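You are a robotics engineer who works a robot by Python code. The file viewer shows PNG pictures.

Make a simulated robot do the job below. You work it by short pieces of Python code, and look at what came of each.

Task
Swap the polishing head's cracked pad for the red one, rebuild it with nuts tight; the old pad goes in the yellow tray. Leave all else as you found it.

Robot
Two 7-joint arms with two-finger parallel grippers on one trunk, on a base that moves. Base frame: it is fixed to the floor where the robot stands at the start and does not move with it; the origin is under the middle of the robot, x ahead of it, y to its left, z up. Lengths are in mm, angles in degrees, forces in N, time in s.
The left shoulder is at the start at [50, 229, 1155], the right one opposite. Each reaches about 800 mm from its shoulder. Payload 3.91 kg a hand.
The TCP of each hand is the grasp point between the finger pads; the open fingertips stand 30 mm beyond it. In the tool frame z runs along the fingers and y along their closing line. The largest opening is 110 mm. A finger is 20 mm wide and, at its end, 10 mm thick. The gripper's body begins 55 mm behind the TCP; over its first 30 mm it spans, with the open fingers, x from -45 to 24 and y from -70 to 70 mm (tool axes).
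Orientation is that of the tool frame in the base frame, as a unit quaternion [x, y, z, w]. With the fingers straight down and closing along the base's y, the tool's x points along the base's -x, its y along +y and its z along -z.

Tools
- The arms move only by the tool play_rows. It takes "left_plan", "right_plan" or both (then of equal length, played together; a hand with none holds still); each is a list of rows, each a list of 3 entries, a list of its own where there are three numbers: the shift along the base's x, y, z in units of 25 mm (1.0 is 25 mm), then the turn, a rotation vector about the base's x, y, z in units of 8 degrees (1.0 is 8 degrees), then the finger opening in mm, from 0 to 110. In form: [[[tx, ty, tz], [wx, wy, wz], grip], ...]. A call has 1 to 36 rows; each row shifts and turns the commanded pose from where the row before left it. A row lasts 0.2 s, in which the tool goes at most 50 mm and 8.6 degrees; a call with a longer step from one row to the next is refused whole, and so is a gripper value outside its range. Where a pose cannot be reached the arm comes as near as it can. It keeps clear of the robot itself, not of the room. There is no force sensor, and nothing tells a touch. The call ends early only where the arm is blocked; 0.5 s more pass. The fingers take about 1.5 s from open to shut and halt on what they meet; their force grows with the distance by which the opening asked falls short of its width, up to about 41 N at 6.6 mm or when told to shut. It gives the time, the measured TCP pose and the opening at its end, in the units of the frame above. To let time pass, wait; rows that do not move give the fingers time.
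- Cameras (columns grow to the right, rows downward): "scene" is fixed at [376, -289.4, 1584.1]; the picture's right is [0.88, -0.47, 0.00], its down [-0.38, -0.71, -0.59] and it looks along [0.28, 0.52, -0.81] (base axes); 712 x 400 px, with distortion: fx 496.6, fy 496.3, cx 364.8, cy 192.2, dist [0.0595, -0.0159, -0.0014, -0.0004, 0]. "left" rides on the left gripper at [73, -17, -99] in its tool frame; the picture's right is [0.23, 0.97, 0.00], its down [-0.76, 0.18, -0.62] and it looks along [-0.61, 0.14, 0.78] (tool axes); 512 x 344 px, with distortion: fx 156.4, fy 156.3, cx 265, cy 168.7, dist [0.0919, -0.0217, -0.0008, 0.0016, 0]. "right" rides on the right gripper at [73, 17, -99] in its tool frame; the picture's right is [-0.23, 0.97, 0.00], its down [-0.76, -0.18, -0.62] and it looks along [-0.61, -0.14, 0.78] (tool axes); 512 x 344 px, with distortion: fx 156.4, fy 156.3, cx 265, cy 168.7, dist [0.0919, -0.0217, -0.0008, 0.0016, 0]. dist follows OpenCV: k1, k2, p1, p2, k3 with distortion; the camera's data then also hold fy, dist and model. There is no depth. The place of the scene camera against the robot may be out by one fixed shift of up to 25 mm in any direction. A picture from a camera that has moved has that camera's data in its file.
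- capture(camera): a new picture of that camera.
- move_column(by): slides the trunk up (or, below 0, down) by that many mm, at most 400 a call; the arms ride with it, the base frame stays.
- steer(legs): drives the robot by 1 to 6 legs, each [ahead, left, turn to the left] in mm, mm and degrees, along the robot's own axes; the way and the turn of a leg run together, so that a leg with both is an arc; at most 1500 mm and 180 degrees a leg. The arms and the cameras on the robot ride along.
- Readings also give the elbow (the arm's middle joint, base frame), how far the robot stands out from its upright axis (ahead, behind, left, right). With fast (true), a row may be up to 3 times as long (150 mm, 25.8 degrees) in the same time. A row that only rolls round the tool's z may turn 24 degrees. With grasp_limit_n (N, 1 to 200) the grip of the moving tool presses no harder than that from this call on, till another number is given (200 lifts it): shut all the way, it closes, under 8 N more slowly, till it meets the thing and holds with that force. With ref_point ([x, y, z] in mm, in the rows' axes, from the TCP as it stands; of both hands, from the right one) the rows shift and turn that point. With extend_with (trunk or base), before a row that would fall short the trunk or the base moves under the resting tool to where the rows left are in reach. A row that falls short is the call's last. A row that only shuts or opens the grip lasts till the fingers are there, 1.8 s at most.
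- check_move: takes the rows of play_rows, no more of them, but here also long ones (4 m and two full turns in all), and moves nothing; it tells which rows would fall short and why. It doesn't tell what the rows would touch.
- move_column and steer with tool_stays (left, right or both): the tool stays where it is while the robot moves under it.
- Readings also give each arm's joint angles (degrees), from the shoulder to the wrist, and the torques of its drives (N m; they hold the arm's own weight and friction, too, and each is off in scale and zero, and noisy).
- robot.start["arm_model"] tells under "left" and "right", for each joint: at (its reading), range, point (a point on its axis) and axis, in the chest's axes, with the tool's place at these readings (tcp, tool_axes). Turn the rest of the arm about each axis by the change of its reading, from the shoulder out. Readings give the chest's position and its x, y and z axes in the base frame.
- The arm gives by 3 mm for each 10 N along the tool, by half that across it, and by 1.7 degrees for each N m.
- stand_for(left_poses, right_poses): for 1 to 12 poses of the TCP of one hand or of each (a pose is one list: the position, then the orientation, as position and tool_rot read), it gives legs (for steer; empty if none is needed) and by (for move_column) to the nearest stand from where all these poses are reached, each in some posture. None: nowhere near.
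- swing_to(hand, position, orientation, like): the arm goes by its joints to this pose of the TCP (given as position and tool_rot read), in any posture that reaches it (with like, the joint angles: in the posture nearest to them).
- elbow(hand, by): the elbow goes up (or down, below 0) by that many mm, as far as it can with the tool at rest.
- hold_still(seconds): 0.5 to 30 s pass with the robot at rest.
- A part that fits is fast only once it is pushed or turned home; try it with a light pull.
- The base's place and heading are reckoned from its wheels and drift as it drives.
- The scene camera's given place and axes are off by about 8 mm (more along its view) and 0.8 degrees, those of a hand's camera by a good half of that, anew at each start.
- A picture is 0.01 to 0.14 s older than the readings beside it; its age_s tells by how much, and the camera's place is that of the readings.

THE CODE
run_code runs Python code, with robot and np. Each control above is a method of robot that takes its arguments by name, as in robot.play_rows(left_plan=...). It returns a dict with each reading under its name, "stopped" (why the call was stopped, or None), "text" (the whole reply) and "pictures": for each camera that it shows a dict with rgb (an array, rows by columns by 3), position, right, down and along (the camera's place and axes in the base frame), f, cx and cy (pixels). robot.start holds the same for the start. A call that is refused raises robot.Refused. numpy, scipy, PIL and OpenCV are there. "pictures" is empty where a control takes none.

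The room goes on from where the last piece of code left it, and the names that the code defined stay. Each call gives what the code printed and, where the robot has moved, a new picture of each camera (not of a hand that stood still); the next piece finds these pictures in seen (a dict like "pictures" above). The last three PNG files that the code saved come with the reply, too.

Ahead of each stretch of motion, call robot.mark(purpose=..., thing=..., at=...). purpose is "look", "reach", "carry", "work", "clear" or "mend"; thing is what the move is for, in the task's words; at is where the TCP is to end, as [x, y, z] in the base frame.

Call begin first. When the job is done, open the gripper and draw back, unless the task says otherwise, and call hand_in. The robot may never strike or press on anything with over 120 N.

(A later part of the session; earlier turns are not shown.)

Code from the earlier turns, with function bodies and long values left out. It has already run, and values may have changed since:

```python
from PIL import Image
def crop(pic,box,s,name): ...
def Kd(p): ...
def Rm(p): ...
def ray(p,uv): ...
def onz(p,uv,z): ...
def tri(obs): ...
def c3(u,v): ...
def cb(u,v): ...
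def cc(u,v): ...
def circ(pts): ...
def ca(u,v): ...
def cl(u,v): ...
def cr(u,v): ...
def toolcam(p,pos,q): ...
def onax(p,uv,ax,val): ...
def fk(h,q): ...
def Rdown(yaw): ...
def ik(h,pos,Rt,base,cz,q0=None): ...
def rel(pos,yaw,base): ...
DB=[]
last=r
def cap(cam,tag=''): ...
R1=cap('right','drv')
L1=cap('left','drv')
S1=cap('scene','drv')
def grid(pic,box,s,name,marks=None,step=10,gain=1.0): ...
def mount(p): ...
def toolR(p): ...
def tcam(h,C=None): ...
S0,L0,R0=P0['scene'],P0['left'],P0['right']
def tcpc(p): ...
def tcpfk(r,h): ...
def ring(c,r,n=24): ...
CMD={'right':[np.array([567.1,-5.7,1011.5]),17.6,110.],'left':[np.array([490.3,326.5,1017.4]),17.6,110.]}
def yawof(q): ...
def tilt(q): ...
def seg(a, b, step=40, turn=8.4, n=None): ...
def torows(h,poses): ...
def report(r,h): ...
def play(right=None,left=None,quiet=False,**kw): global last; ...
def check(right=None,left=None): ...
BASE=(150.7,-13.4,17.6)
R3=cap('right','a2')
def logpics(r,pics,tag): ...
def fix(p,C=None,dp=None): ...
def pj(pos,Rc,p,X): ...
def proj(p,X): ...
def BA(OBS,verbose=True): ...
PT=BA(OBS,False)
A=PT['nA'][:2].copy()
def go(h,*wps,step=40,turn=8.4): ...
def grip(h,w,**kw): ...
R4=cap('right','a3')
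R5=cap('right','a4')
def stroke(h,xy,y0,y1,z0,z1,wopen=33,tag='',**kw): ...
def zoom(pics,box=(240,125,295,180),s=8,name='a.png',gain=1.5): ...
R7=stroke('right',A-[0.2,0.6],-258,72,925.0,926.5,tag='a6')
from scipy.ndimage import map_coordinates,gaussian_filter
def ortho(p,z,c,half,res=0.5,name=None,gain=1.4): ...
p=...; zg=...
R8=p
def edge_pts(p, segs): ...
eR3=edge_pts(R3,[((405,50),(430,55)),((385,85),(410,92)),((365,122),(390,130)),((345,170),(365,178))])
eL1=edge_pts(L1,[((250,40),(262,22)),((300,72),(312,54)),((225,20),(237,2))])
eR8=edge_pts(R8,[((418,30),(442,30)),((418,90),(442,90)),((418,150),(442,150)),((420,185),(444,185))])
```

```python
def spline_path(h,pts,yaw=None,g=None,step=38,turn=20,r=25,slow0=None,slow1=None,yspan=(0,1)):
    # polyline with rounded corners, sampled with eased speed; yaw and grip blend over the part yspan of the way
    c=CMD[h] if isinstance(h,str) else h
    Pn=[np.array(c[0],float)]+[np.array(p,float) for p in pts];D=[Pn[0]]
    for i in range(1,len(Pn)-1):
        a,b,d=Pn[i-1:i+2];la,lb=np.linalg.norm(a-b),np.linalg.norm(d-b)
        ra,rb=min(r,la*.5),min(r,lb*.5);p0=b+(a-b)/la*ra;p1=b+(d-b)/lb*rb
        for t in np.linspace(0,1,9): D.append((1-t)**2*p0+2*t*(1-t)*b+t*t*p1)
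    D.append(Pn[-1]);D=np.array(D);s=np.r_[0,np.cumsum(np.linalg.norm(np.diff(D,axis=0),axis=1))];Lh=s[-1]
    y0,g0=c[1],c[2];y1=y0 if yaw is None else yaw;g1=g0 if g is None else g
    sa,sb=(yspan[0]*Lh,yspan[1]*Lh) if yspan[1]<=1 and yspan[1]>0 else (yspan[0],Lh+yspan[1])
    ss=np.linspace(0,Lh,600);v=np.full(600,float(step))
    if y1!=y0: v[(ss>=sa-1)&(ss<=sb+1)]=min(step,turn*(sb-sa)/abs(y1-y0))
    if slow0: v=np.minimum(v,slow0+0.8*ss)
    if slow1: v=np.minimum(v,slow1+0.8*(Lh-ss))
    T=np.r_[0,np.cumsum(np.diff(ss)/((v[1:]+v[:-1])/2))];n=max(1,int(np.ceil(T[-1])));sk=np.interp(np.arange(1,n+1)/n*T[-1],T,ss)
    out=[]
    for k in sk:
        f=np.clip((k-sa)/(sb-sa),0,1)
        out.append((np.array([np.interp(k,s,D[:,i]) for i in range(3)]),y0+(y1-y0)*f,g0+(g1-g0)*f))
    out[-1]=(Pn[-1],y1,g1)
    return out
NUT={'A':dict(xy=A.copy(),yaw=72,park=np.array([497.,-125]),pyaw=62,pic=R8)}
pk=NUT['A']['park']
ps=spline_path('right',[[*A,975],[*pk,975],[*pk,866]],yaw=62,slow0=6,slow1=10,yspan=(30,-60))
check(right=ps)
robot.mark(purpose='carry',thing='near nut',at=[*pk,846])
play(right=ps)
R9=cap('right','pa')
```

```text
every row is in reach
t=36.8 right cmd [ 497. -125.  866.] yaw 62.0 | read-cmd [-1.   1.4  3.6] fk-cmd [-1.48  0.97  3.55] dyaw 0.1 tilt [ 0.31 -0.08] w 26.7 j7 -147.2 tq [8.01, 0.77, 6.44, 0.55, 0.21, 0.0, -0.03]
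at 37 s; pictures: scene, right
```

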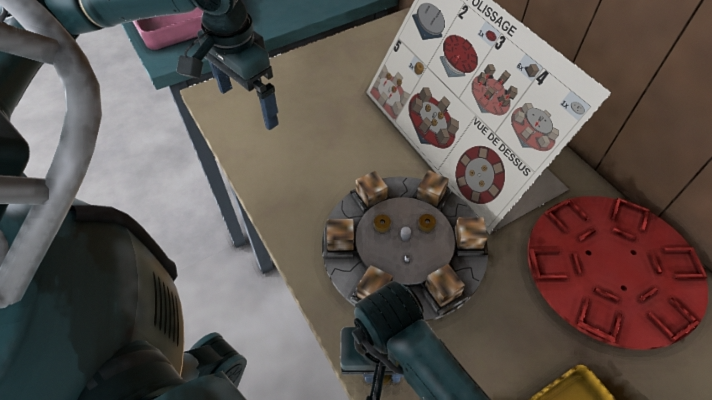

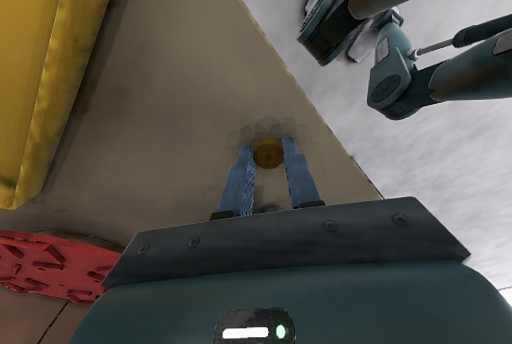

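```python
print(last['text'])
eR9=edge_pts(R9,[((250,25),(270,15)),((280,75),(298,60)),((320,130),(338,117)),((360,185),(378,172))])
for z in (815,820,826,832,838):
    print(z)
    for p_,e in ((R3,eR3),(R9,eR9),(R8,eR8)): print('  ',[onz(fix(p_),uv,z)[:2] for uv in e])
print(fix(R9)['position'])
grid(R9,(200,90,340,230),7,'a.png',gain=1.6)
grid(R9,(0,180,160,320),7,'b.png',gain=1.6)
```

```text
t: 36.8
left_position: [491.6, 326.0, 1018.5]
left_tool_rot: [-0.153, 0.988, 0.0, 0.0]
left_gripper_width: 109.9
left_joint angles: [78.7, 50.1, -65.7, 110.5, 88.6, -107.1, 58.6]
left_joint torques: [14.95, 1.35, 3.81, -0.82, 0.08, -0.05, -0.04]
left_elbow: [262.1, 499.8, 1120.3]
right_position: [496.0, -123.6, 869.6]
right_tool_rot: [-0.516, 0.857, -0.002, 0.002]
right_gripper_width: 26.7
right_joint angles: [80.2, 61.5, -102.3, 136.5, -108.8, 79.3, -147.2]
right_joint torques: [8.01, 0.77, 6.44, 0.55, 0.21, 0.0, -0.03]
right_elbow: [503.1, -415.4, 1120.2]
right joints allow a turn about the tool's z of: [320.0, -20.0]
trunk travel left (down, up): [-375.0, 128.0]
robot x, y, heading: [148.8, -12.9, 17.6]
stands out: [474.0, 295.0, 525.0, 553.0]
chest position: [150.2, -13.2, 1154.0]
chest axes: [[0.9531, 0.3026, 0.0], [-0.3026, 0.9531, 0.0], [0.0, 0.0, 1.0]]
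815
   [array([441.25, -72.32]), array([439.83, -34.73]), array([437.22,  17.31]), array([434.19, 113.41])]
   [array([ 446.99, -194.32]), array([ 446.19, -159.96]), array([442.81, -97.98]), array([437.26,  -2.81])]
   [array([437.48,   4.74]), array([435.11,  66.27]), array([431.11, 161.71]), array([427.58, 244.96])]
820
   [array([444.81, -72.41]), array([443.42, -35.59]), array([440.86,  15.38]), array([437.89, 109.51])]
   [array([ 447.01, -193.96]), array([ 446.23, -160.76]), array([ 442.97, -100.88]), array([437.61,  -8.93])]
   [array([440.65,   2.96]), array([438.34,  63.02]), array([434.44, 156.19]), array([430.99, 237.45])]
826
   [array([449.08, -72.52]), array([447.73, -36.63]), array([445.23,  13.07]), array([442.34, 104.83])]
   [array([ 447.03, -193.52]), array([ 446.28, -161.71]), array([ 443.16, -104.35]), array([438.02, -16.28])]
   [array([444.46,   0.82]), array([442.21,  59.12]), array([438.43, 149.56]), array([435.08, 228.44])]
832
   [array([453.36, -72.63]), array([452.03, -37.66]), array([449.61,  10.75]), array([446.79, 100.15])]
   [array([ 447.05, -193.08]), array([ 446.34, -162.67]), array([ 443.35, -107.83]), array([438.44, -23.62])]
   [array([448.27,  -1.31]), array([446.09,  55.23]), array([442.42, 142.93]), array([439.17, 219.43])]
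838
   [array([457.63, -72.74]), array([456.34, -38.69]), array([453.98,   8.44]), array([451.23,  95.47])]
   [array([ 447.07, -192.64]), array([ 446.39, -163.63]), array([ 443.54, -111.31]), array([438.85, -30.96])]
   [array([452.07,  -3.45]), array([449.96,  51.33]), array([446.41, 136.3 ]), array([443.27, 210.41])]
[ 447.49 -183.52  962.65]
at 37 s; pictures: a.png, b.png
```

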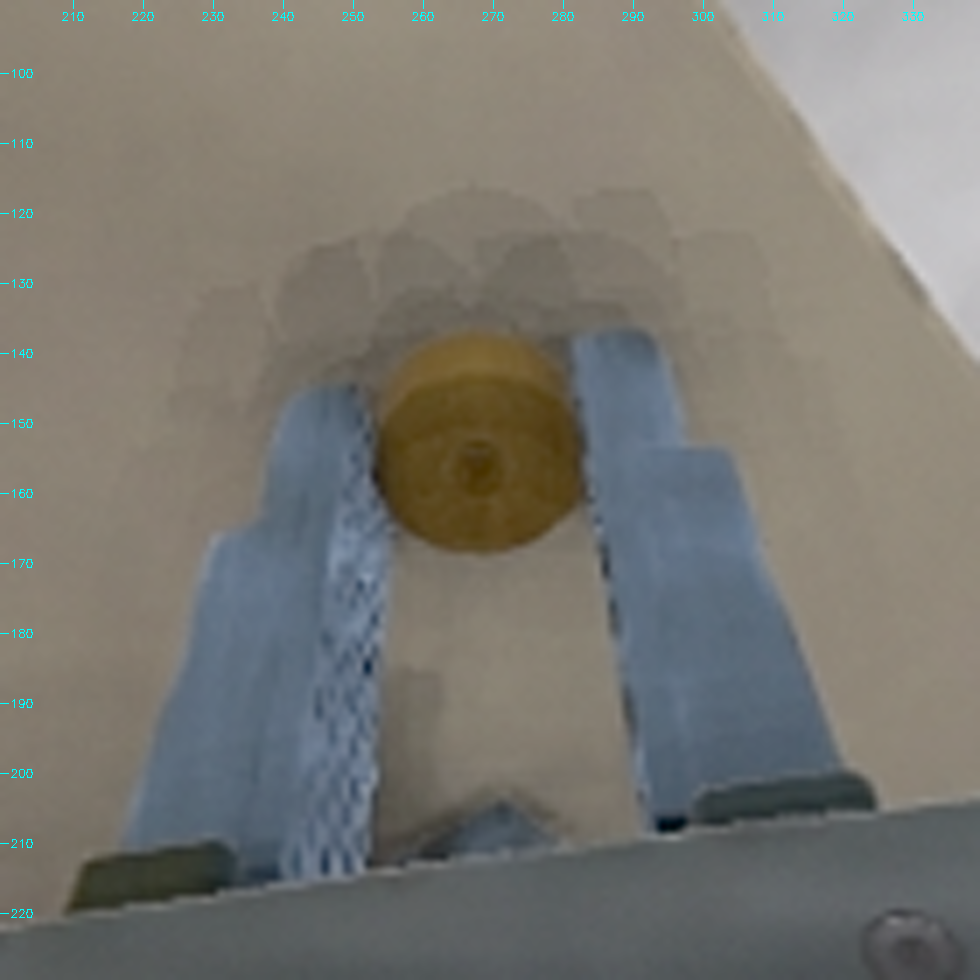

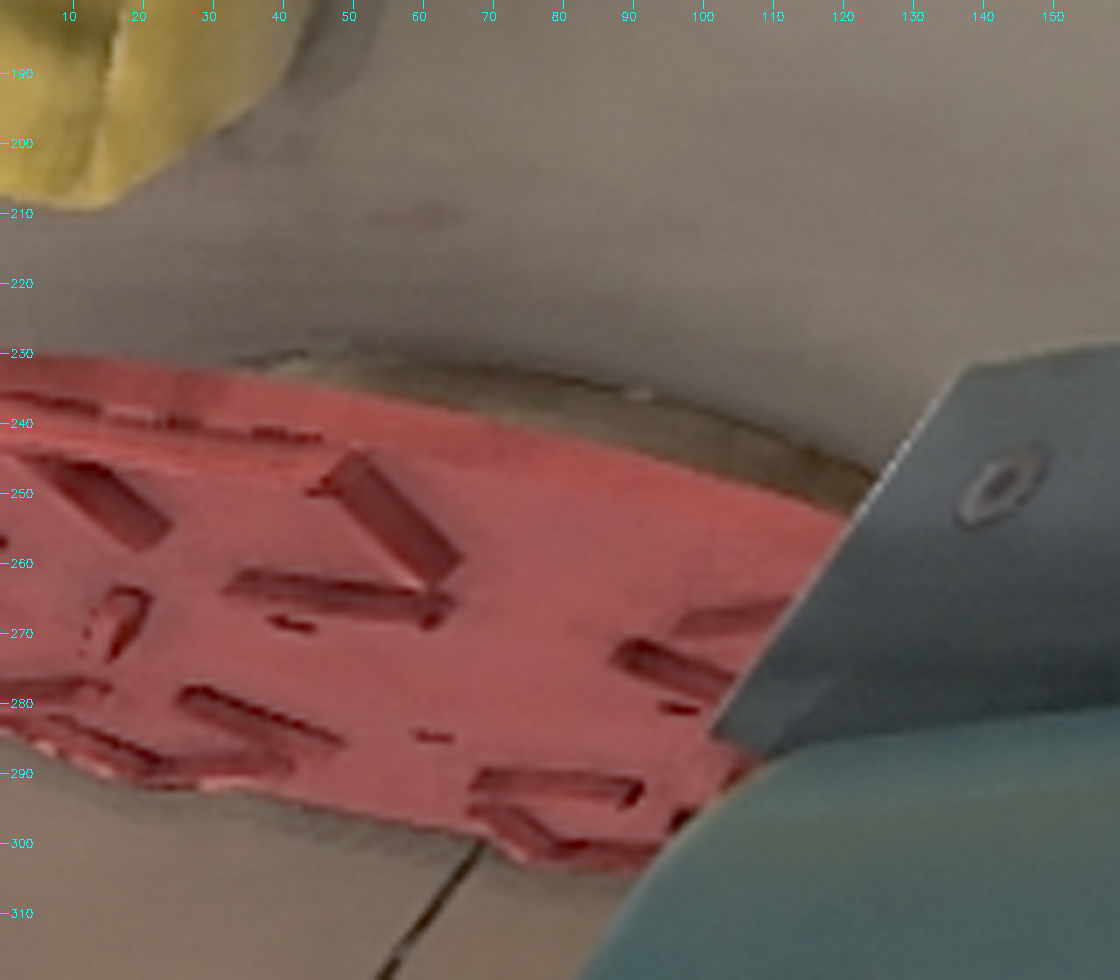

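```python
play(right=go('right',([*pk,850],None,None,dict(step=8)),([*pk,842.5],None,None,dict(step=4))))
R10=cap('right','pa2');print(R10['tcp'])
zoom([R9,R10],box=(225,110,310,190),s=8,gain=1.6)
```

```text
t=38.0 right cmd [ 497.  -125.   842.5] yaw 62.0 | read-cmd [-0.8  0.2 10.7] fk-cmd [ 0.43 -0.36  9.95] dyaw 0.0 tilt [0.45 0.14] w 26.5 j7 -147.4 tq [3.16, 0.26, 0.59, -1.86, -0.44, -0.41, -0.14] 
[ 496.66 -125.37  852.67]
at 38 s; pictures: scene, right, a.png
```

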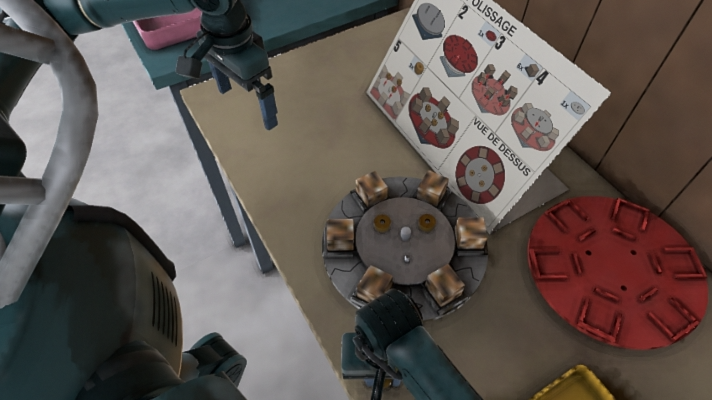

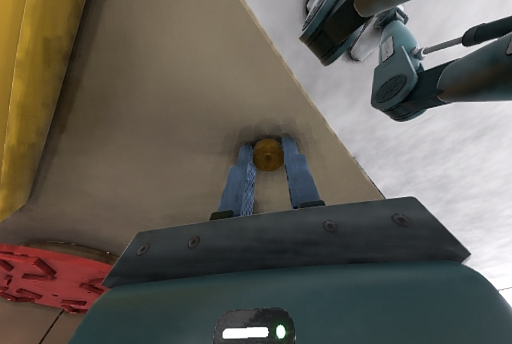

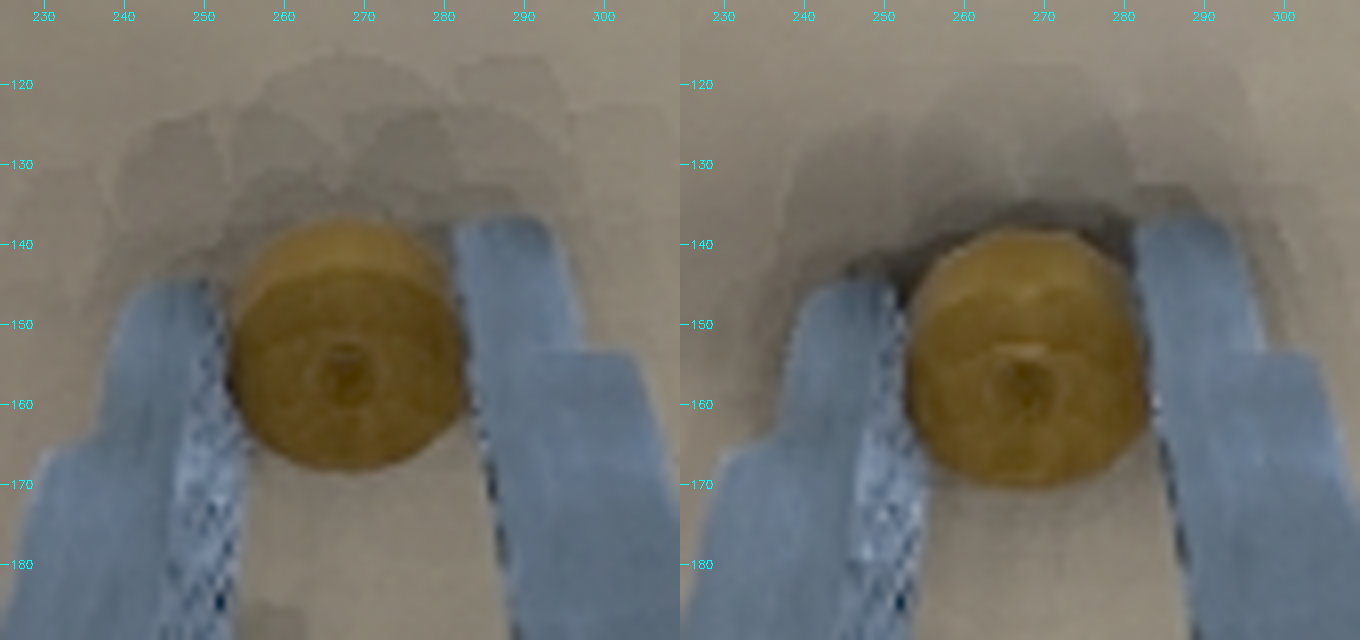

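```python
def sync(h,w=1.0,tag='s'):
    p=cap(h,tag);d=p['tcp']-CMD[h][0];CMD[h][0]=CMD[h][0]+w*d
    print('sync',h,'offset',d,'now',CMD[h][0]);return p
robot.mark(purpose='clear',thing='near nut',at=[*pk,900])
play(right=go('right',([*pk,848.5],None,0))+[(np.array([*pk,848.5]),62,36)])
R11=cap('right','pa3');print(R11['tcp'])
NUT['A']['parkpic']=R11
B=PT['nB'][:2].copy()
robot.mark(purpose='reach',thing='left nut',at=[*B,922])
ps=spline_path('right',[[*pk,972],[*B,972],[*B,945]],yaw=-254,g=35,turn=23,slow0=8,slow1=10,yspan=(90,-8),r=30)
print(len(ps));check(right=ps)
zoom([R10,R11],box=(225,110,310,190),s=8,gain=1.6)
```

```text
t=38.6 right cmd [ 497.  -125.   848.5] yaw 62.0 | read-cmd [ 0.5 -1.4  1.5] fk-cmd [ 0.65 -0.26  2.  ] dyaw 0.0 tilt [-0.1  -0.06] w 35.9 j7 -147.8 tq [7.44, 0.57, 5.82, 0.45, 0.03, -0.11, 0.03] 
[ 497.67 -126.19  849.99]
18
every row is in reach
at 39 s; pictures: scene, right, a.png
```

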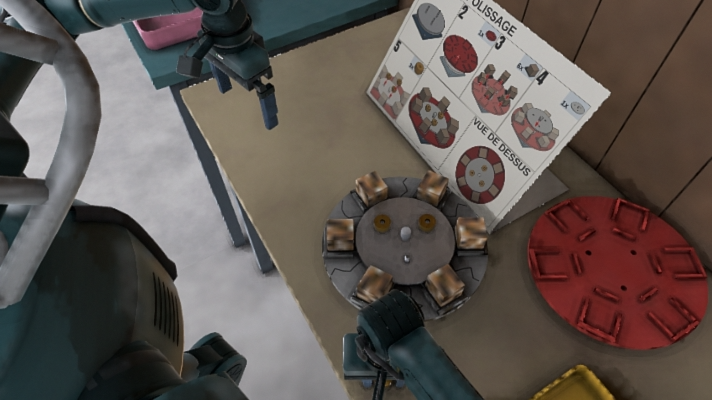

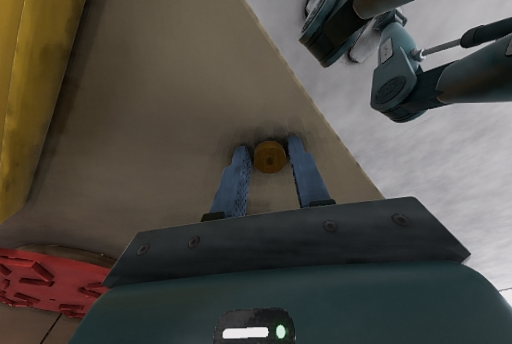

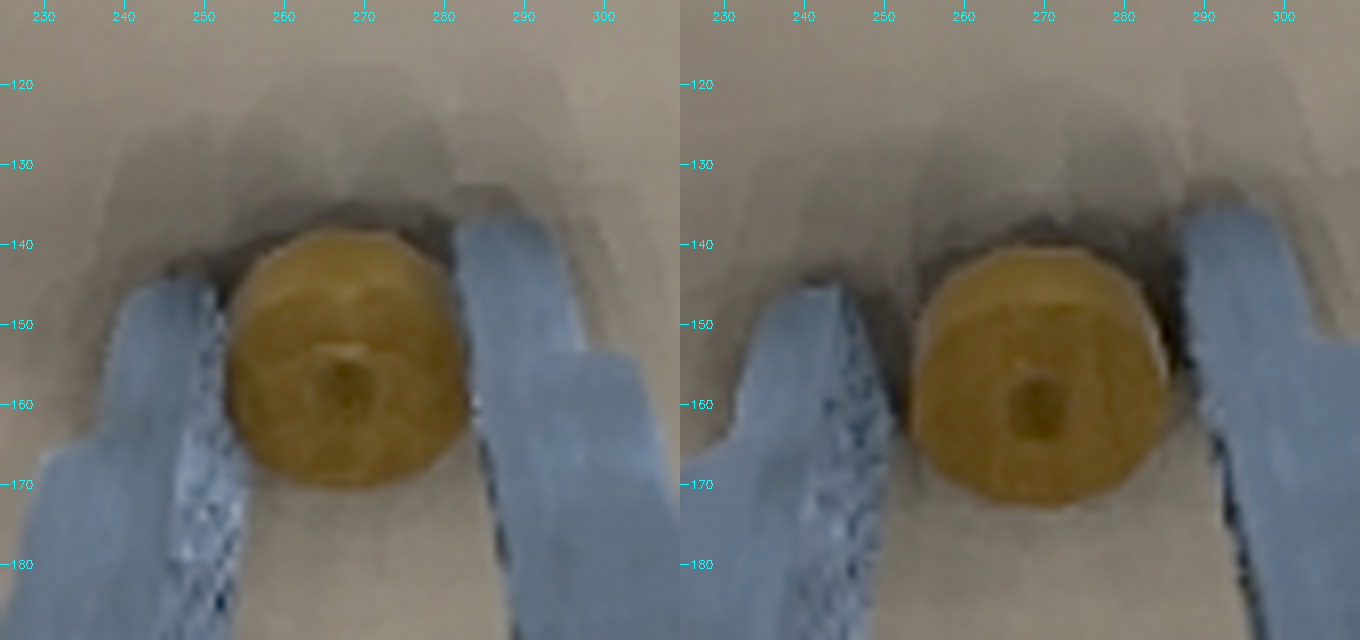

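```python
play(right=ps)
p=sync('right',tag='b1')
def nutmarks(p,c,z=None,r=13.3):
    c=np.array([c[0],c[1],903.8 if z is None else z]);return proj(fix(p),np.vstack([ring(c,r,16),c]))
grid(p,(200,90,340,200),8,'a.png',np.vstack([nutmarks(p,PT[n]) for n in('nA','nB','nC')]),gain=1.5)
RB1=p
```

```text
Traceback (most recent call last):
  File "code29", line 2, in <module>
    play(right=ps)
    ~~~~^^^^^^^^^^
  File "code15", line 27, in play
    r=robot.play_rows(**args,**kw);last=r
Refused: row 4 steps farther than a row can; nothing moved
at 39 s; pictures: scene
```

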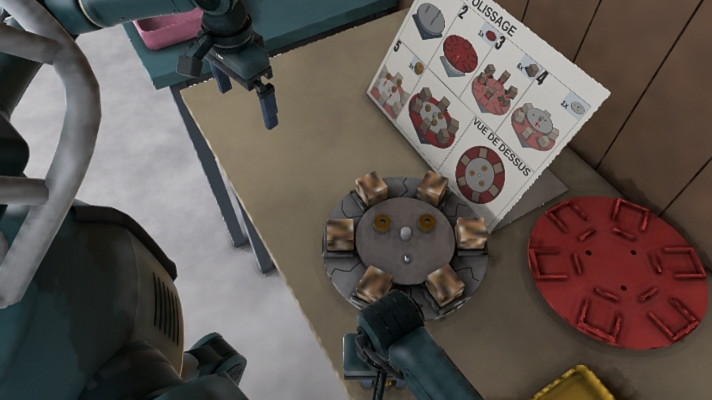

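```python
play(right=ps,fast=True)
p=sync('right',tag='b1')
def nutmarks(p,c,z=None,r=13.3):
    c=np.array([c[0],c[1],903.8 if z is None else z]);return proj(fix(p),np.vstack([ring(c,r,16),c]))
grid(p,(200,90,340,200),8,'a.png',np.vstack([nutmarks(p,PT[n]) for n in('nA','nB','nC')]),gain=1.5)
RB1=p
```

```text
t=42.8 right cmd [604.31  69.49 945.  ] yaw -254.0 | read-cmd [1.59 0.31 3.5 ] fk-cmd [3.66 1.41 2.74] dyaw -0.2 tilt [-0.16 -0.02] w 35.9 j7 162.4 tq [12.0, 0.36, 8.02, -0.78, 0.1, 0.0, -0.03] 
sync right offset [2.69 0.8  2.44] now [606.99  70.29 947.44]
at 43 s; pictures: scene, right, a.png
```

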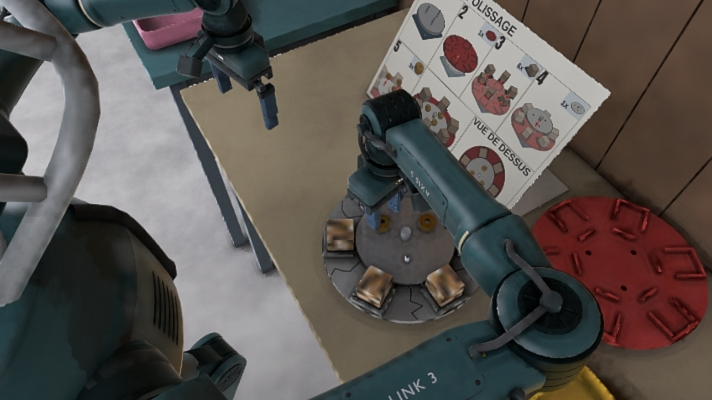

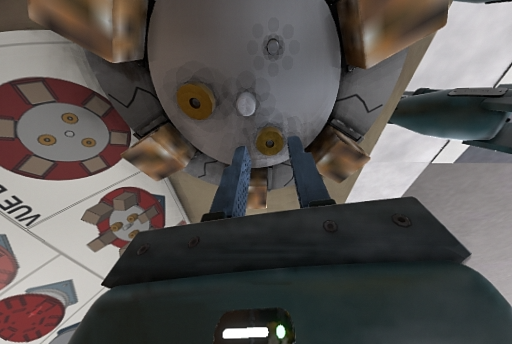

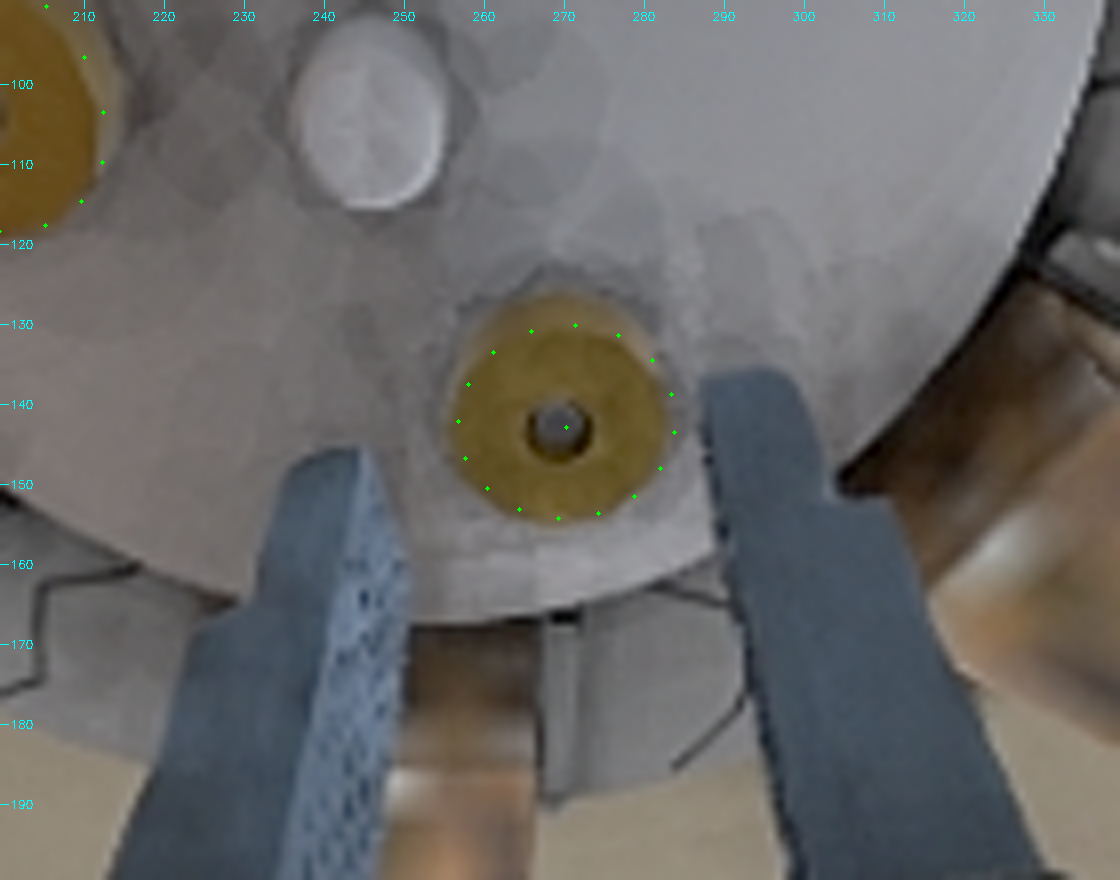

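```python
def unscrew(n,xy,y0,y1,name,z=923.0):
    robot.mark(purpose='reach',thing=name,at=[*xy,z])
    play(right=go('right',([*xy,z+9],y0,35,dict(step=10)),([*xy,z],y0,35,dict(step=5))))
    p0=cap('right',n+'g');print('at grip',p0['tcp'])
    dz=p0['tcp'][2]-z
    CMD['right'][0]=CMD['right'][0]+0.7*(p0['tcp']-CMD['right'][0]);z=z+0.7*dz
    robot.mark(purpose='work',thing=name,at=[*xy,z+6])
    c=CMD['right']
    play(right=[(c[0].copy(),y0,0)]+go('right',([*xy,z+.1],y0+24,0,dict(turn=12)))+seg((np.array([*xy,z+.1]),y0+24,0),(np.array([*xy,z+1.5]),y1,0),turn=23.7))
    p=cap('right',n+'1');print(p['tcp'])
    return p0,p,z
Bv=onz(fix(RB1),(269.4,143.1),903.8)[:2];print(Bv)
p0,p,zg=unscrew('B',Bv,-257,73,'left nut')
zoom([R4,p0,p],gain=1.8)
```

```text
[605.2   69.74]
t=44.0 right cmd [605.2   69.74 923.  ] yaw -257.0 | read-cmd [-2.1  -1.04 -2.2 ] fk-cmd [ 0.01 -0.57 -2.  ] dyaw 0.3 tilt [-0.25  0.05] w 35.9 j7 165.5 tq [11.73, 0.37, 7.58, -0.38, 0.16, 0.01, 0.01] 
at grip [603.97  68.9  920.86]
t=48.1 right cmd [605.2   69.74 923.  ] yaw 73.0 | read-cmd [-1.    0.76 -1.  ] fk-cmd [-0.34 -1.03 -0.83] dyaw 0.0 tilt [ 0.07 -0.09] w 25.0 j7 -164.0 tq [13.03, -1.22, 8.63, -0.14, 0.59, -0.02, -0.05] 
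[604.26  69.88 922.03]
at 48 s; pictures: scene, right, a.png
```

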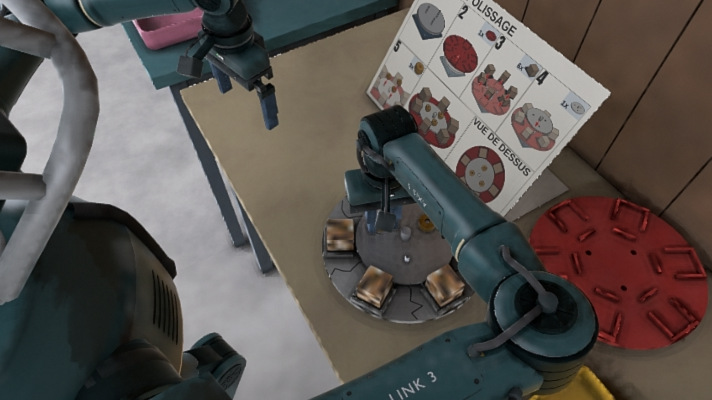

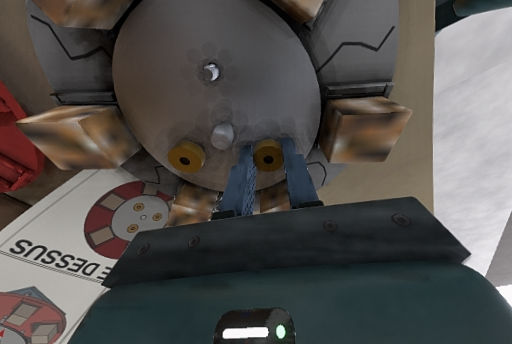

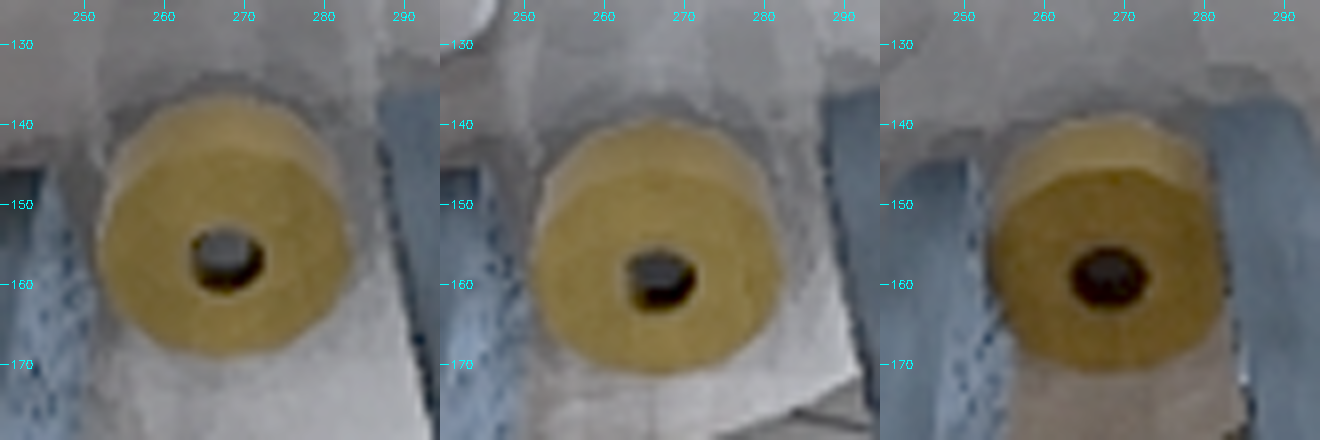

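```python
for p_ in DB:
    if p_['cam']=='right' and 'cmd' in p_: print(p_['tag'],p_['tcp_read']-p_['cmd'],p_['tcp_fk']-p_['cmd'],p_['tcp_c']-p_['cmd'],p_['age_s'])
Bv=np.array([604.6,69.5])
zg=924.0
for k in range(3):
    p=stroke('right',Bv,-257,73,zg,zg+1.35+(2.5 if k else 0.3),tag='b%d'%(2+k))
    lag=p['tcp'][2]-CMD['right'][0][2];print('pose',p['tcp'],'lag',lag)
    zoom([R5,R8,p],gain=2)
    if k and lag>-0.8: break
    zg+=1.35
```

```text
a3 [-0.8  0.9 -2. ] [-0.43  0.83 -1.53] [-0.43 -0.37 -1.05] 0.036
a4 [-0.8  0.9 -2. ] [-0.04  0.95 -0.85] [-0.34 -0.36 -1.05] 0.055
a5 [ 0.6  1.4 -2.9] [ 0.48  0.88 -2.07] [ 1.56  1.57 -1.96] 0.053
a6 [ 0.2  0.5 -1.6] [ 0.66  1.77 -1.35] [ 0.53  1.15 -1.95] 0.051
a7 [ 0.3  -0.4  -1.45] [-0.26 -0.38 -2.39] [-0.23 -1.05 -1.31] 0.032
a8 [0.1 1.1 1. ] [-1.52 -0.35  0.6 ] [ 0.62 -1.13  1.19] 0.03
pa [-1.   1.4  3.6] [-1.48  0.97  3.55] [-1.69  0.3   2.19] 0.04
pa2 [-0.8  0.2 10.7] [ 0.43 -0.36  9.95] [-0.66 -0.95  9.87] 0.029
pa3 [ 0.5 -1.4  1.5] [ 0.65 -0.26  2.  ] [ 0.87 -1.92  0.97] 0.048
b1 [1.59 0.31 3.5 ] [3.66 1.41 2.74] [2.81 0.68 1.09] 0.033
Bg [-2.1  -1.04 -2.2 ] [ 0.01 -0.57 -2.  ] [-1.61 -0.93 -2.23] 0.038
B1 [-1.    0.76 -1.  ] [-0.34 -1.03 -0.83] [-1.48  0.68 -1.07] 0.038
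t=55.4 right cmd [604.6   69.5  925.65] yaw 73.0 | read-cmd [ 0.2   0.6  -0.35] fk-cmd [-0.87 -0.04 -0.33] dyaw -0.2 tilt [0.05 0.32] w 26.3 j7 -164.0 tq [11.31, -1.59, 7.36, -0.07, 0.9, 0.26, -0.01] 
pose [604.61  69.88 925.37] lag -0.2838501436866636
t=62.9 right cmd [604.6  69.5 929.2] yaw 73.0 | read-cmd [ 0.1  0.  -2.5] fk-cmd [-1.   -0.25 -0.79] dyaw 0.0 tilt [ 0.07 -0.09] w 26.7 j7 -164.1 tq [12.56, -0.8, 8.52, 0.02, 0.91, 0.47, -0.1] 
pose [604.49  69.58 927.93] lag -1.2654956034232328
t=70.2 right cmd [604.6   69.5  930.55] yaw 73.0 | read-cmd [ 1.4   0.2  -0.15] fk-cmd [0.11 0.37 0.25] dyaw 0.1 tilt [-0.07  0.09] w 25.2 j7 -164.5 tq [12.3, -0.6, 8.23, -0.96, 0.1, -0.05, 0.08] 
pose [605.32  69.46 930.69] lag 0.142278013707255
at 70 s; pictures: scene, right, a.png
```

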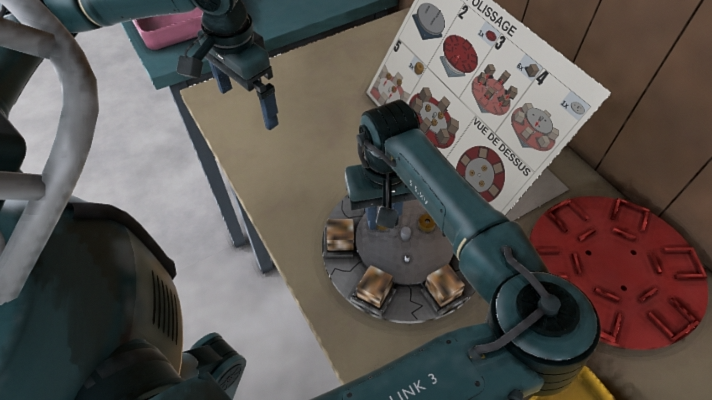

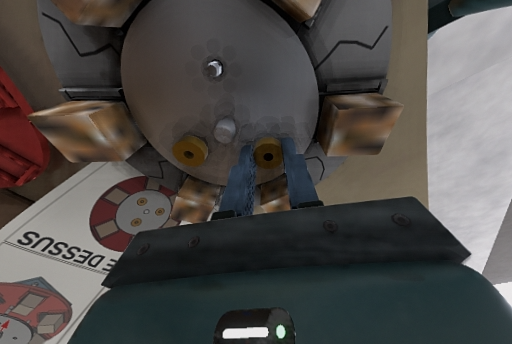

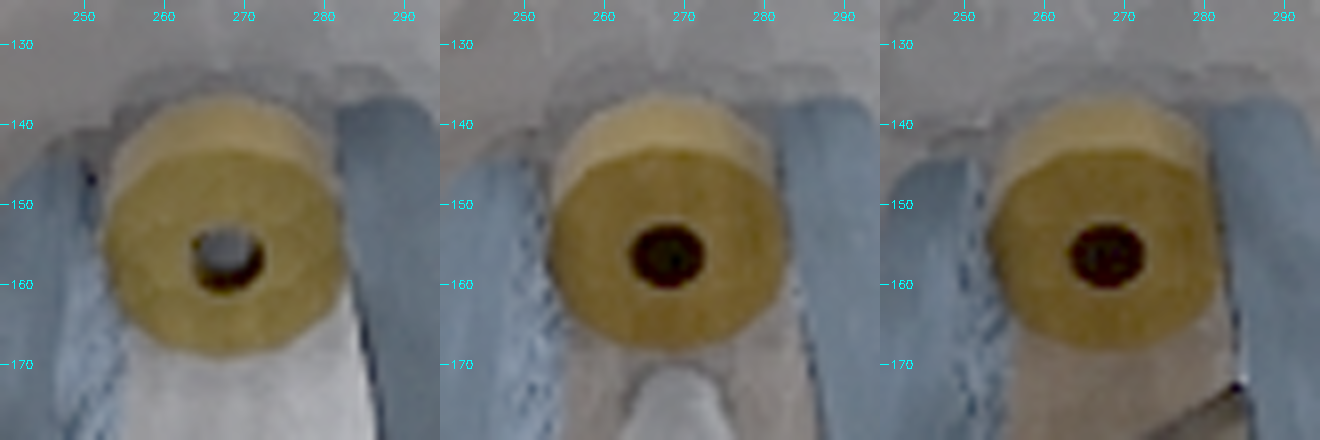

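```python
NUT['B']=dict(xy=Bv.copy(),yaw=73,park=np.array([497.,-170]),pyaw=62,pic=p)
pk=NUT['B']['park']
def hold(ps,n=1): return ps+[ps[-1]]*n
robot.mark(purpose='carry',thing='left nut',at=[*pk,852])
ps=spline_path('right',[[*Bv,975],[*pk,975],[*pk,852.3]],yaw=62,slow0=6,slow1=3,yspan=(30,-60))
play(right=ps)
pa=cap('right','pb');print(pa['tcp'])
robot.mark(purpose='clear',thing='left nut',at=[*pk,900])
grip('right',36)
pb=cap('right','pb2');print(pb['tcp']);NUT['B']['parkpic']=pb
zoom([pa,pb],box=(225,110,310,190),s=8,gain=1.6)
Cc=PT['nC'][:2].copy()
ps=spline_path('right',[[*pk,972],[*Cc,972],[*Cc,940]],yaw=-268,g=35,turn=23,slow0=8,slow1=5,yspan=(90,-8),r=30)
check(right=ps)
```

```text
t=73.5 right cmd [ 497.  -170.   852.3] yaw 62.0 | read-cmd [0.6 1.5 5.1] fk-cmd [-0.73  1.47  5.31] dyaw 0.2 tilt [ 0.06 -0.1 ] w 25.2 j7 -154.6 tq [4.34, -0.47, 3.52, -0.49, 0.07, -0.48, -0.16] 
[ 496.87 -168.33  857.21]
t=74.5 right cmd [ 497.  -170.   852.3] yaw 62.0 | read-cmd [-0.1  2.3 -0.4] fk-cmd [-0.36  1.94  0.22] dyaw 0.2 tilt [ 0.06 -0.1 ] w 36.0 j7 -154.4 tq [6.82, 0.95, 6.01, 0.66, 0.18, -0.03, -0.05] 
[ 496.62 -168.15  852.03]
every row is in reach
at 75 s; pictures: scene, right, a.png
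```

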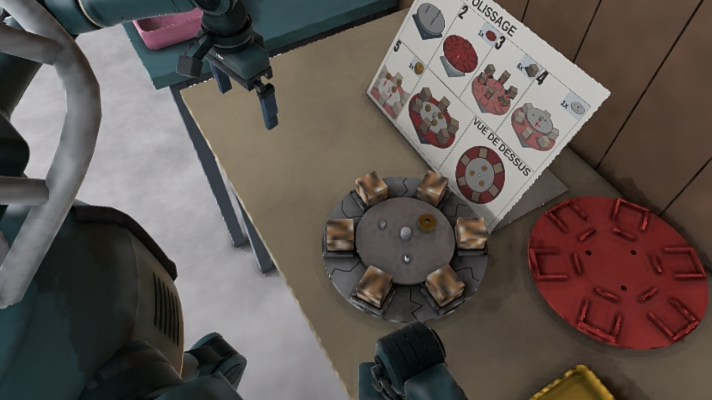

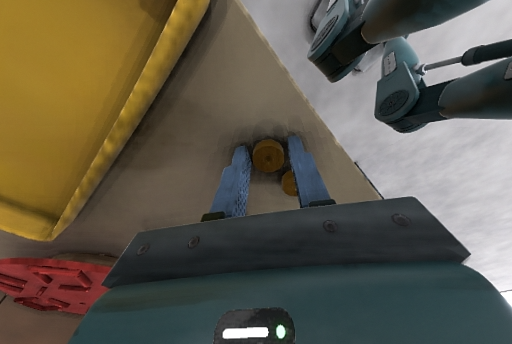

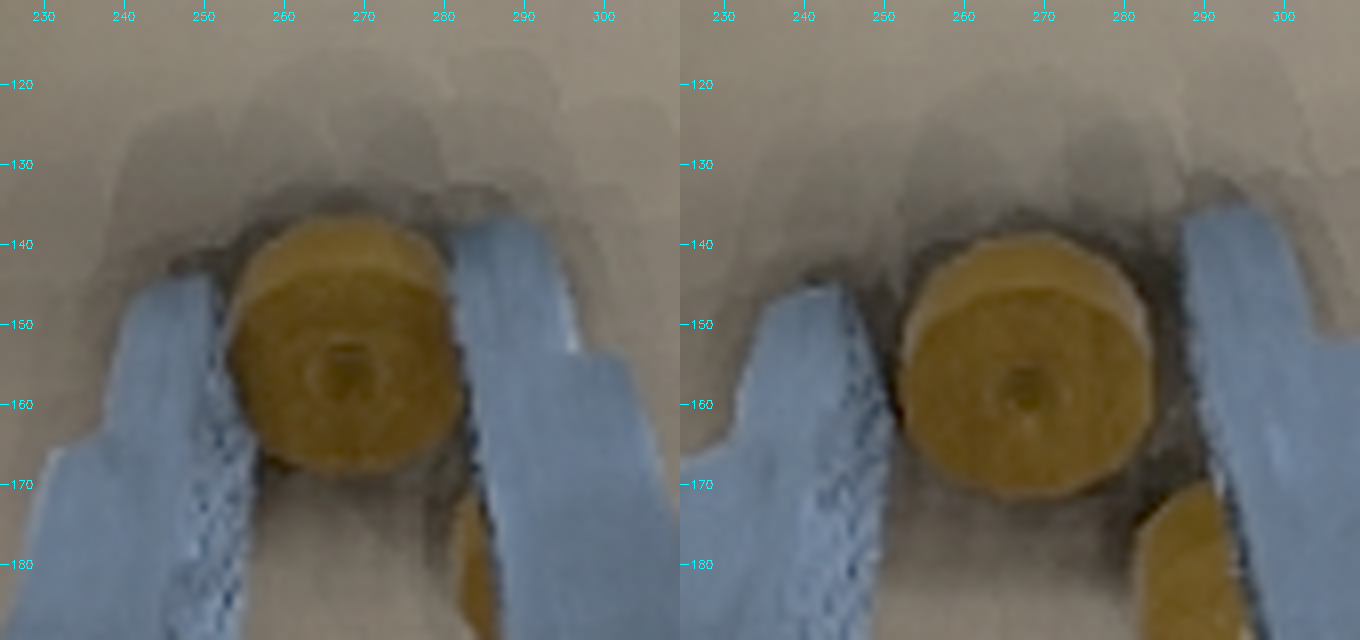

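```python
robot.mark(purpose='reach',thing='far nut',at=[*Cc,923])
play(right=ps,fast=True)
def settle(h,tag):
    p=cap(h,tag);p['tcp']=0.6*p['tcp_c']+0.2*(p['tcp_read']+p['tcp_fk']);print(tag,'pose',p['tcp'],'off',p['tcp']-CMD[h][0]);return p
RC1=settle('right','c1')
grid(RC1,(200,90,340,200),8,'a.png',np.vstack([nutmarks(RC1,PT[n]) for n in('nA','nB','nC')]),gain=1.5)
grid(RC1,(150,0,400,130),5,'b.png',gain=1.5)
```

```text
t=78.8 right cmd [668.33  36.17 940.  ] yaw -268.0 | read-cmd [ 0.97 -1.47  0.7 ] fk-cmd [ 1.26 -0.39  2.06] dyaw 0.1 tilt [-0.32 -0.17] w 36.0 j7 163.3 tq [12.75, -0.8, 7.71, -1.26, 0.05, -0.05, -0.05] 
c1 pose [668.98  35.37 941.38] off [ 0.65 -0.8   1.38]
at 79 s; pictures: scene, right, a.png, b.png
```

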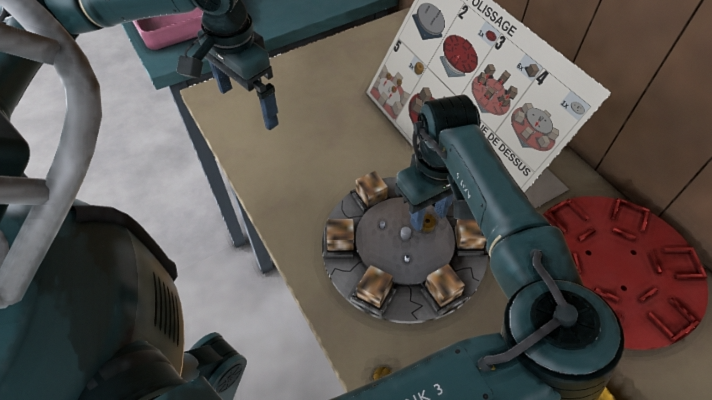

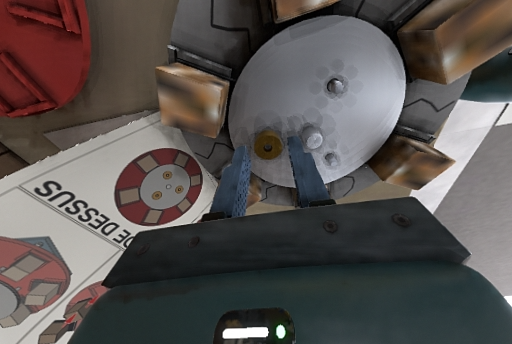

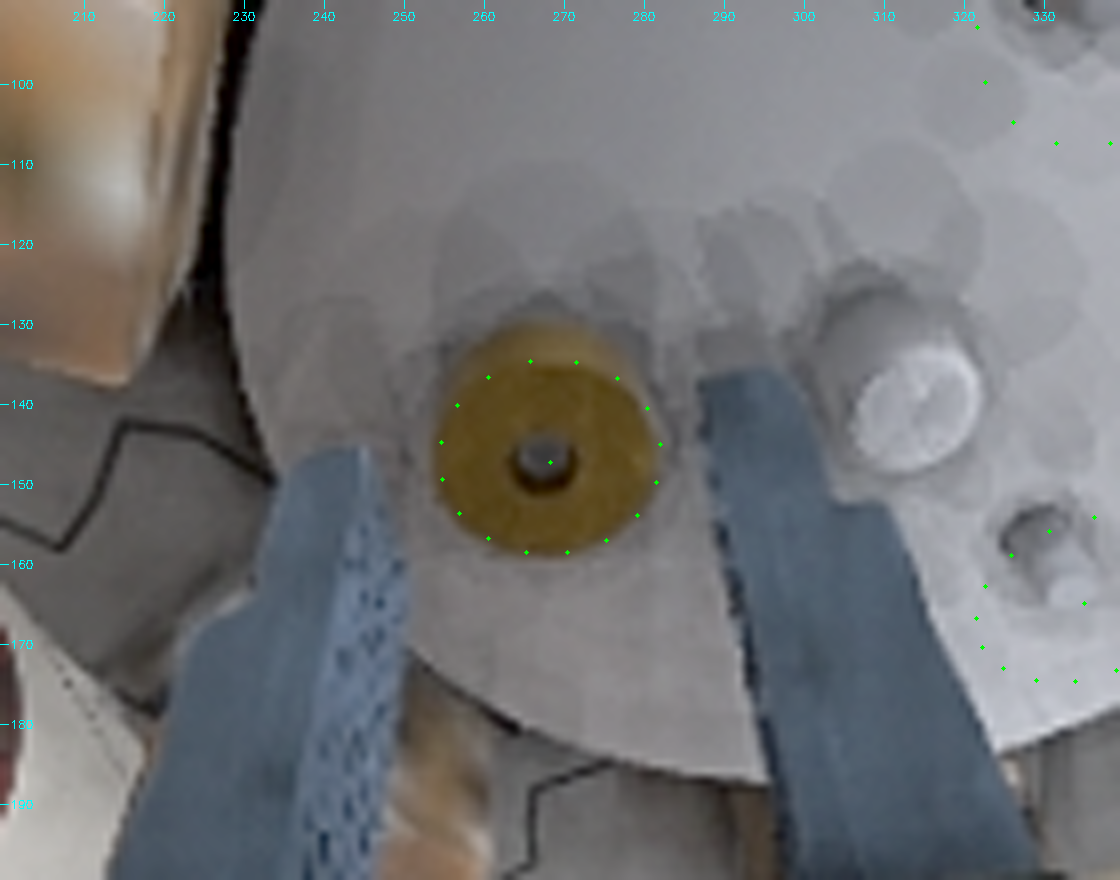

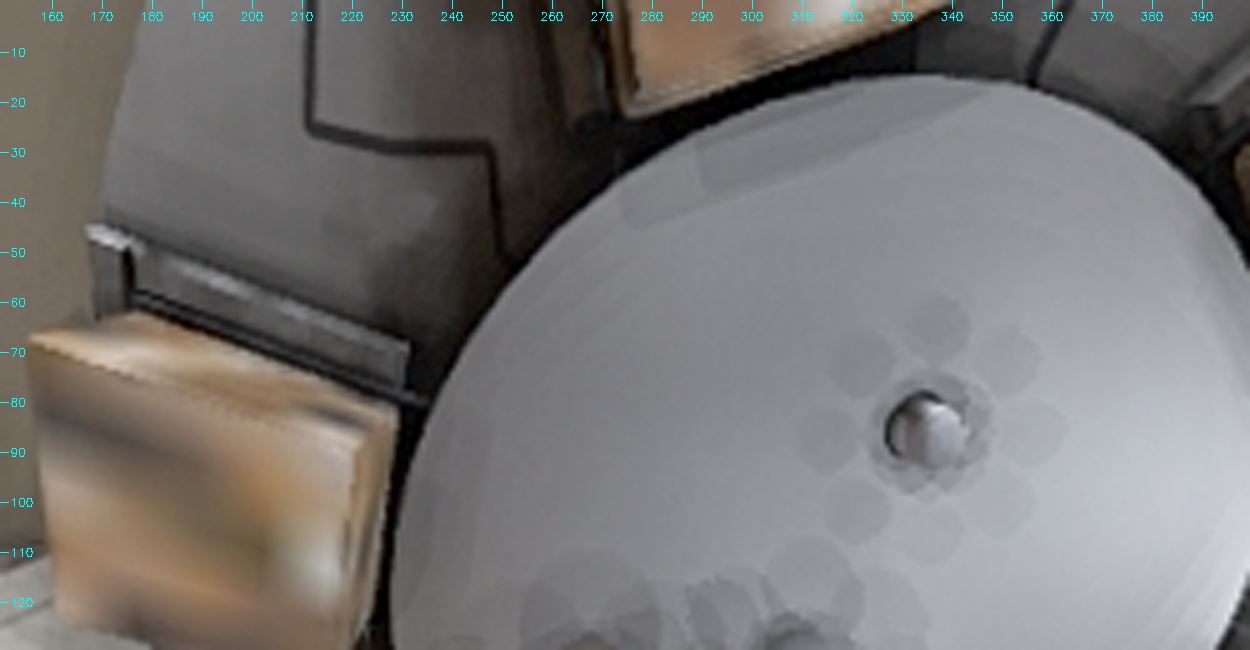

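```python
Cv=onz(fix(RC1),(267.6,147.1),903.8)[:2];print(Cv)
Cv=(Cv+PT['nC'][:2])/2
p0,p,zg=unscrew('C',Cv,-270,60,'far nut',z=922.5)
zg=923.8
for k in range(3):
    p=stroke('right',Cv,-270,60,zg,zg+1.35+(2.5 if k else 0.3),tag='c%d'%(2+k))
    lag=p['tcp'][2]-CMD['right'][0][2];print('pose',p['tcp'],'lag',lag)
    zoom([R5,p0,p],gain=2)
    if k and lag>-0.6: break
    zg+=1.35
```

```text
[668.92  35.81]
t=80.0 right cmd [668.63  35.99 922.5 ] yaw -270.0 | read-cmd [-0.63 -1.49  0.3 ] fk-cmd [ 0.73 -0.97  1.12] dyaw 0.3 tilt [-0.24 -0.08] w 36.0 j7 165.2 tq [12.73, 0.12, 7.48, -1.0, 0.16, -0.05, -0.02] 
at grip [668.87  34.94 923.55]
t=84.0 right cmd [668.63  35.99 924.74] yaw 60.0 | read-cmd [0.37 1.11 0.06] fk-cmd [ 1.17  2.79 -0.84] dyaw 0.4 tilt [0. 0.] w 24.8 j7 -164.5 tq [12.95, -1.08, 8.58, -0.25, 0.61, 0.29, -0.11] 
[669.68  37.86 924.37]
t=91.4 right cmd [668.63  35.99 925.45] yaw 60.0 | read-cmd [-0.53  1.11 -0.95] fk-cmd [ 0.72  1.68 -1.48] dyaw 0.1 tilt [0.2  0.11] w 26.4 j7 -163.9 tq [12.41, -1.78, 8.62, -0.27, 0.85, -0.01, -0.04] 
pose [668.57  37.   924.01] lag -1.4363651540588762
t=98.8 right cmd [668.63  35.99 929.  ] yaw 60.0 | read-cmd [ 0.47  0.71 -3.9 ] fk-cmd [ 0.93 -0.17 -3.69] dyaw 0.3 tilt [ 0.12 -0.2 ] w 26.9 j7 -164.2 tq [15.13, -1.65, 10.98, -0.23, 0.67, 0.18, -0.05] 
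pose [669.1   36.59 925.64] lag -3.3638894303297775
t=106.1 right cmd [668.63  35.99 930.35] yaw 60.0 | read-cmd [ 0.17  1.61 -0.75] fk-cmd [-0.71  1.3   0.79] dyaw 0.0 tilt [0.3  0.17] w 24.9 j7 -163.8 tq [12.76, -0.71, 8.15, -0.02, 0.76, 0.3, -0.02] 
pose [668.21  37.26 930.4 ] lag 0.05328982848004671
at 106 s; pictures: scene, right, a.png
```

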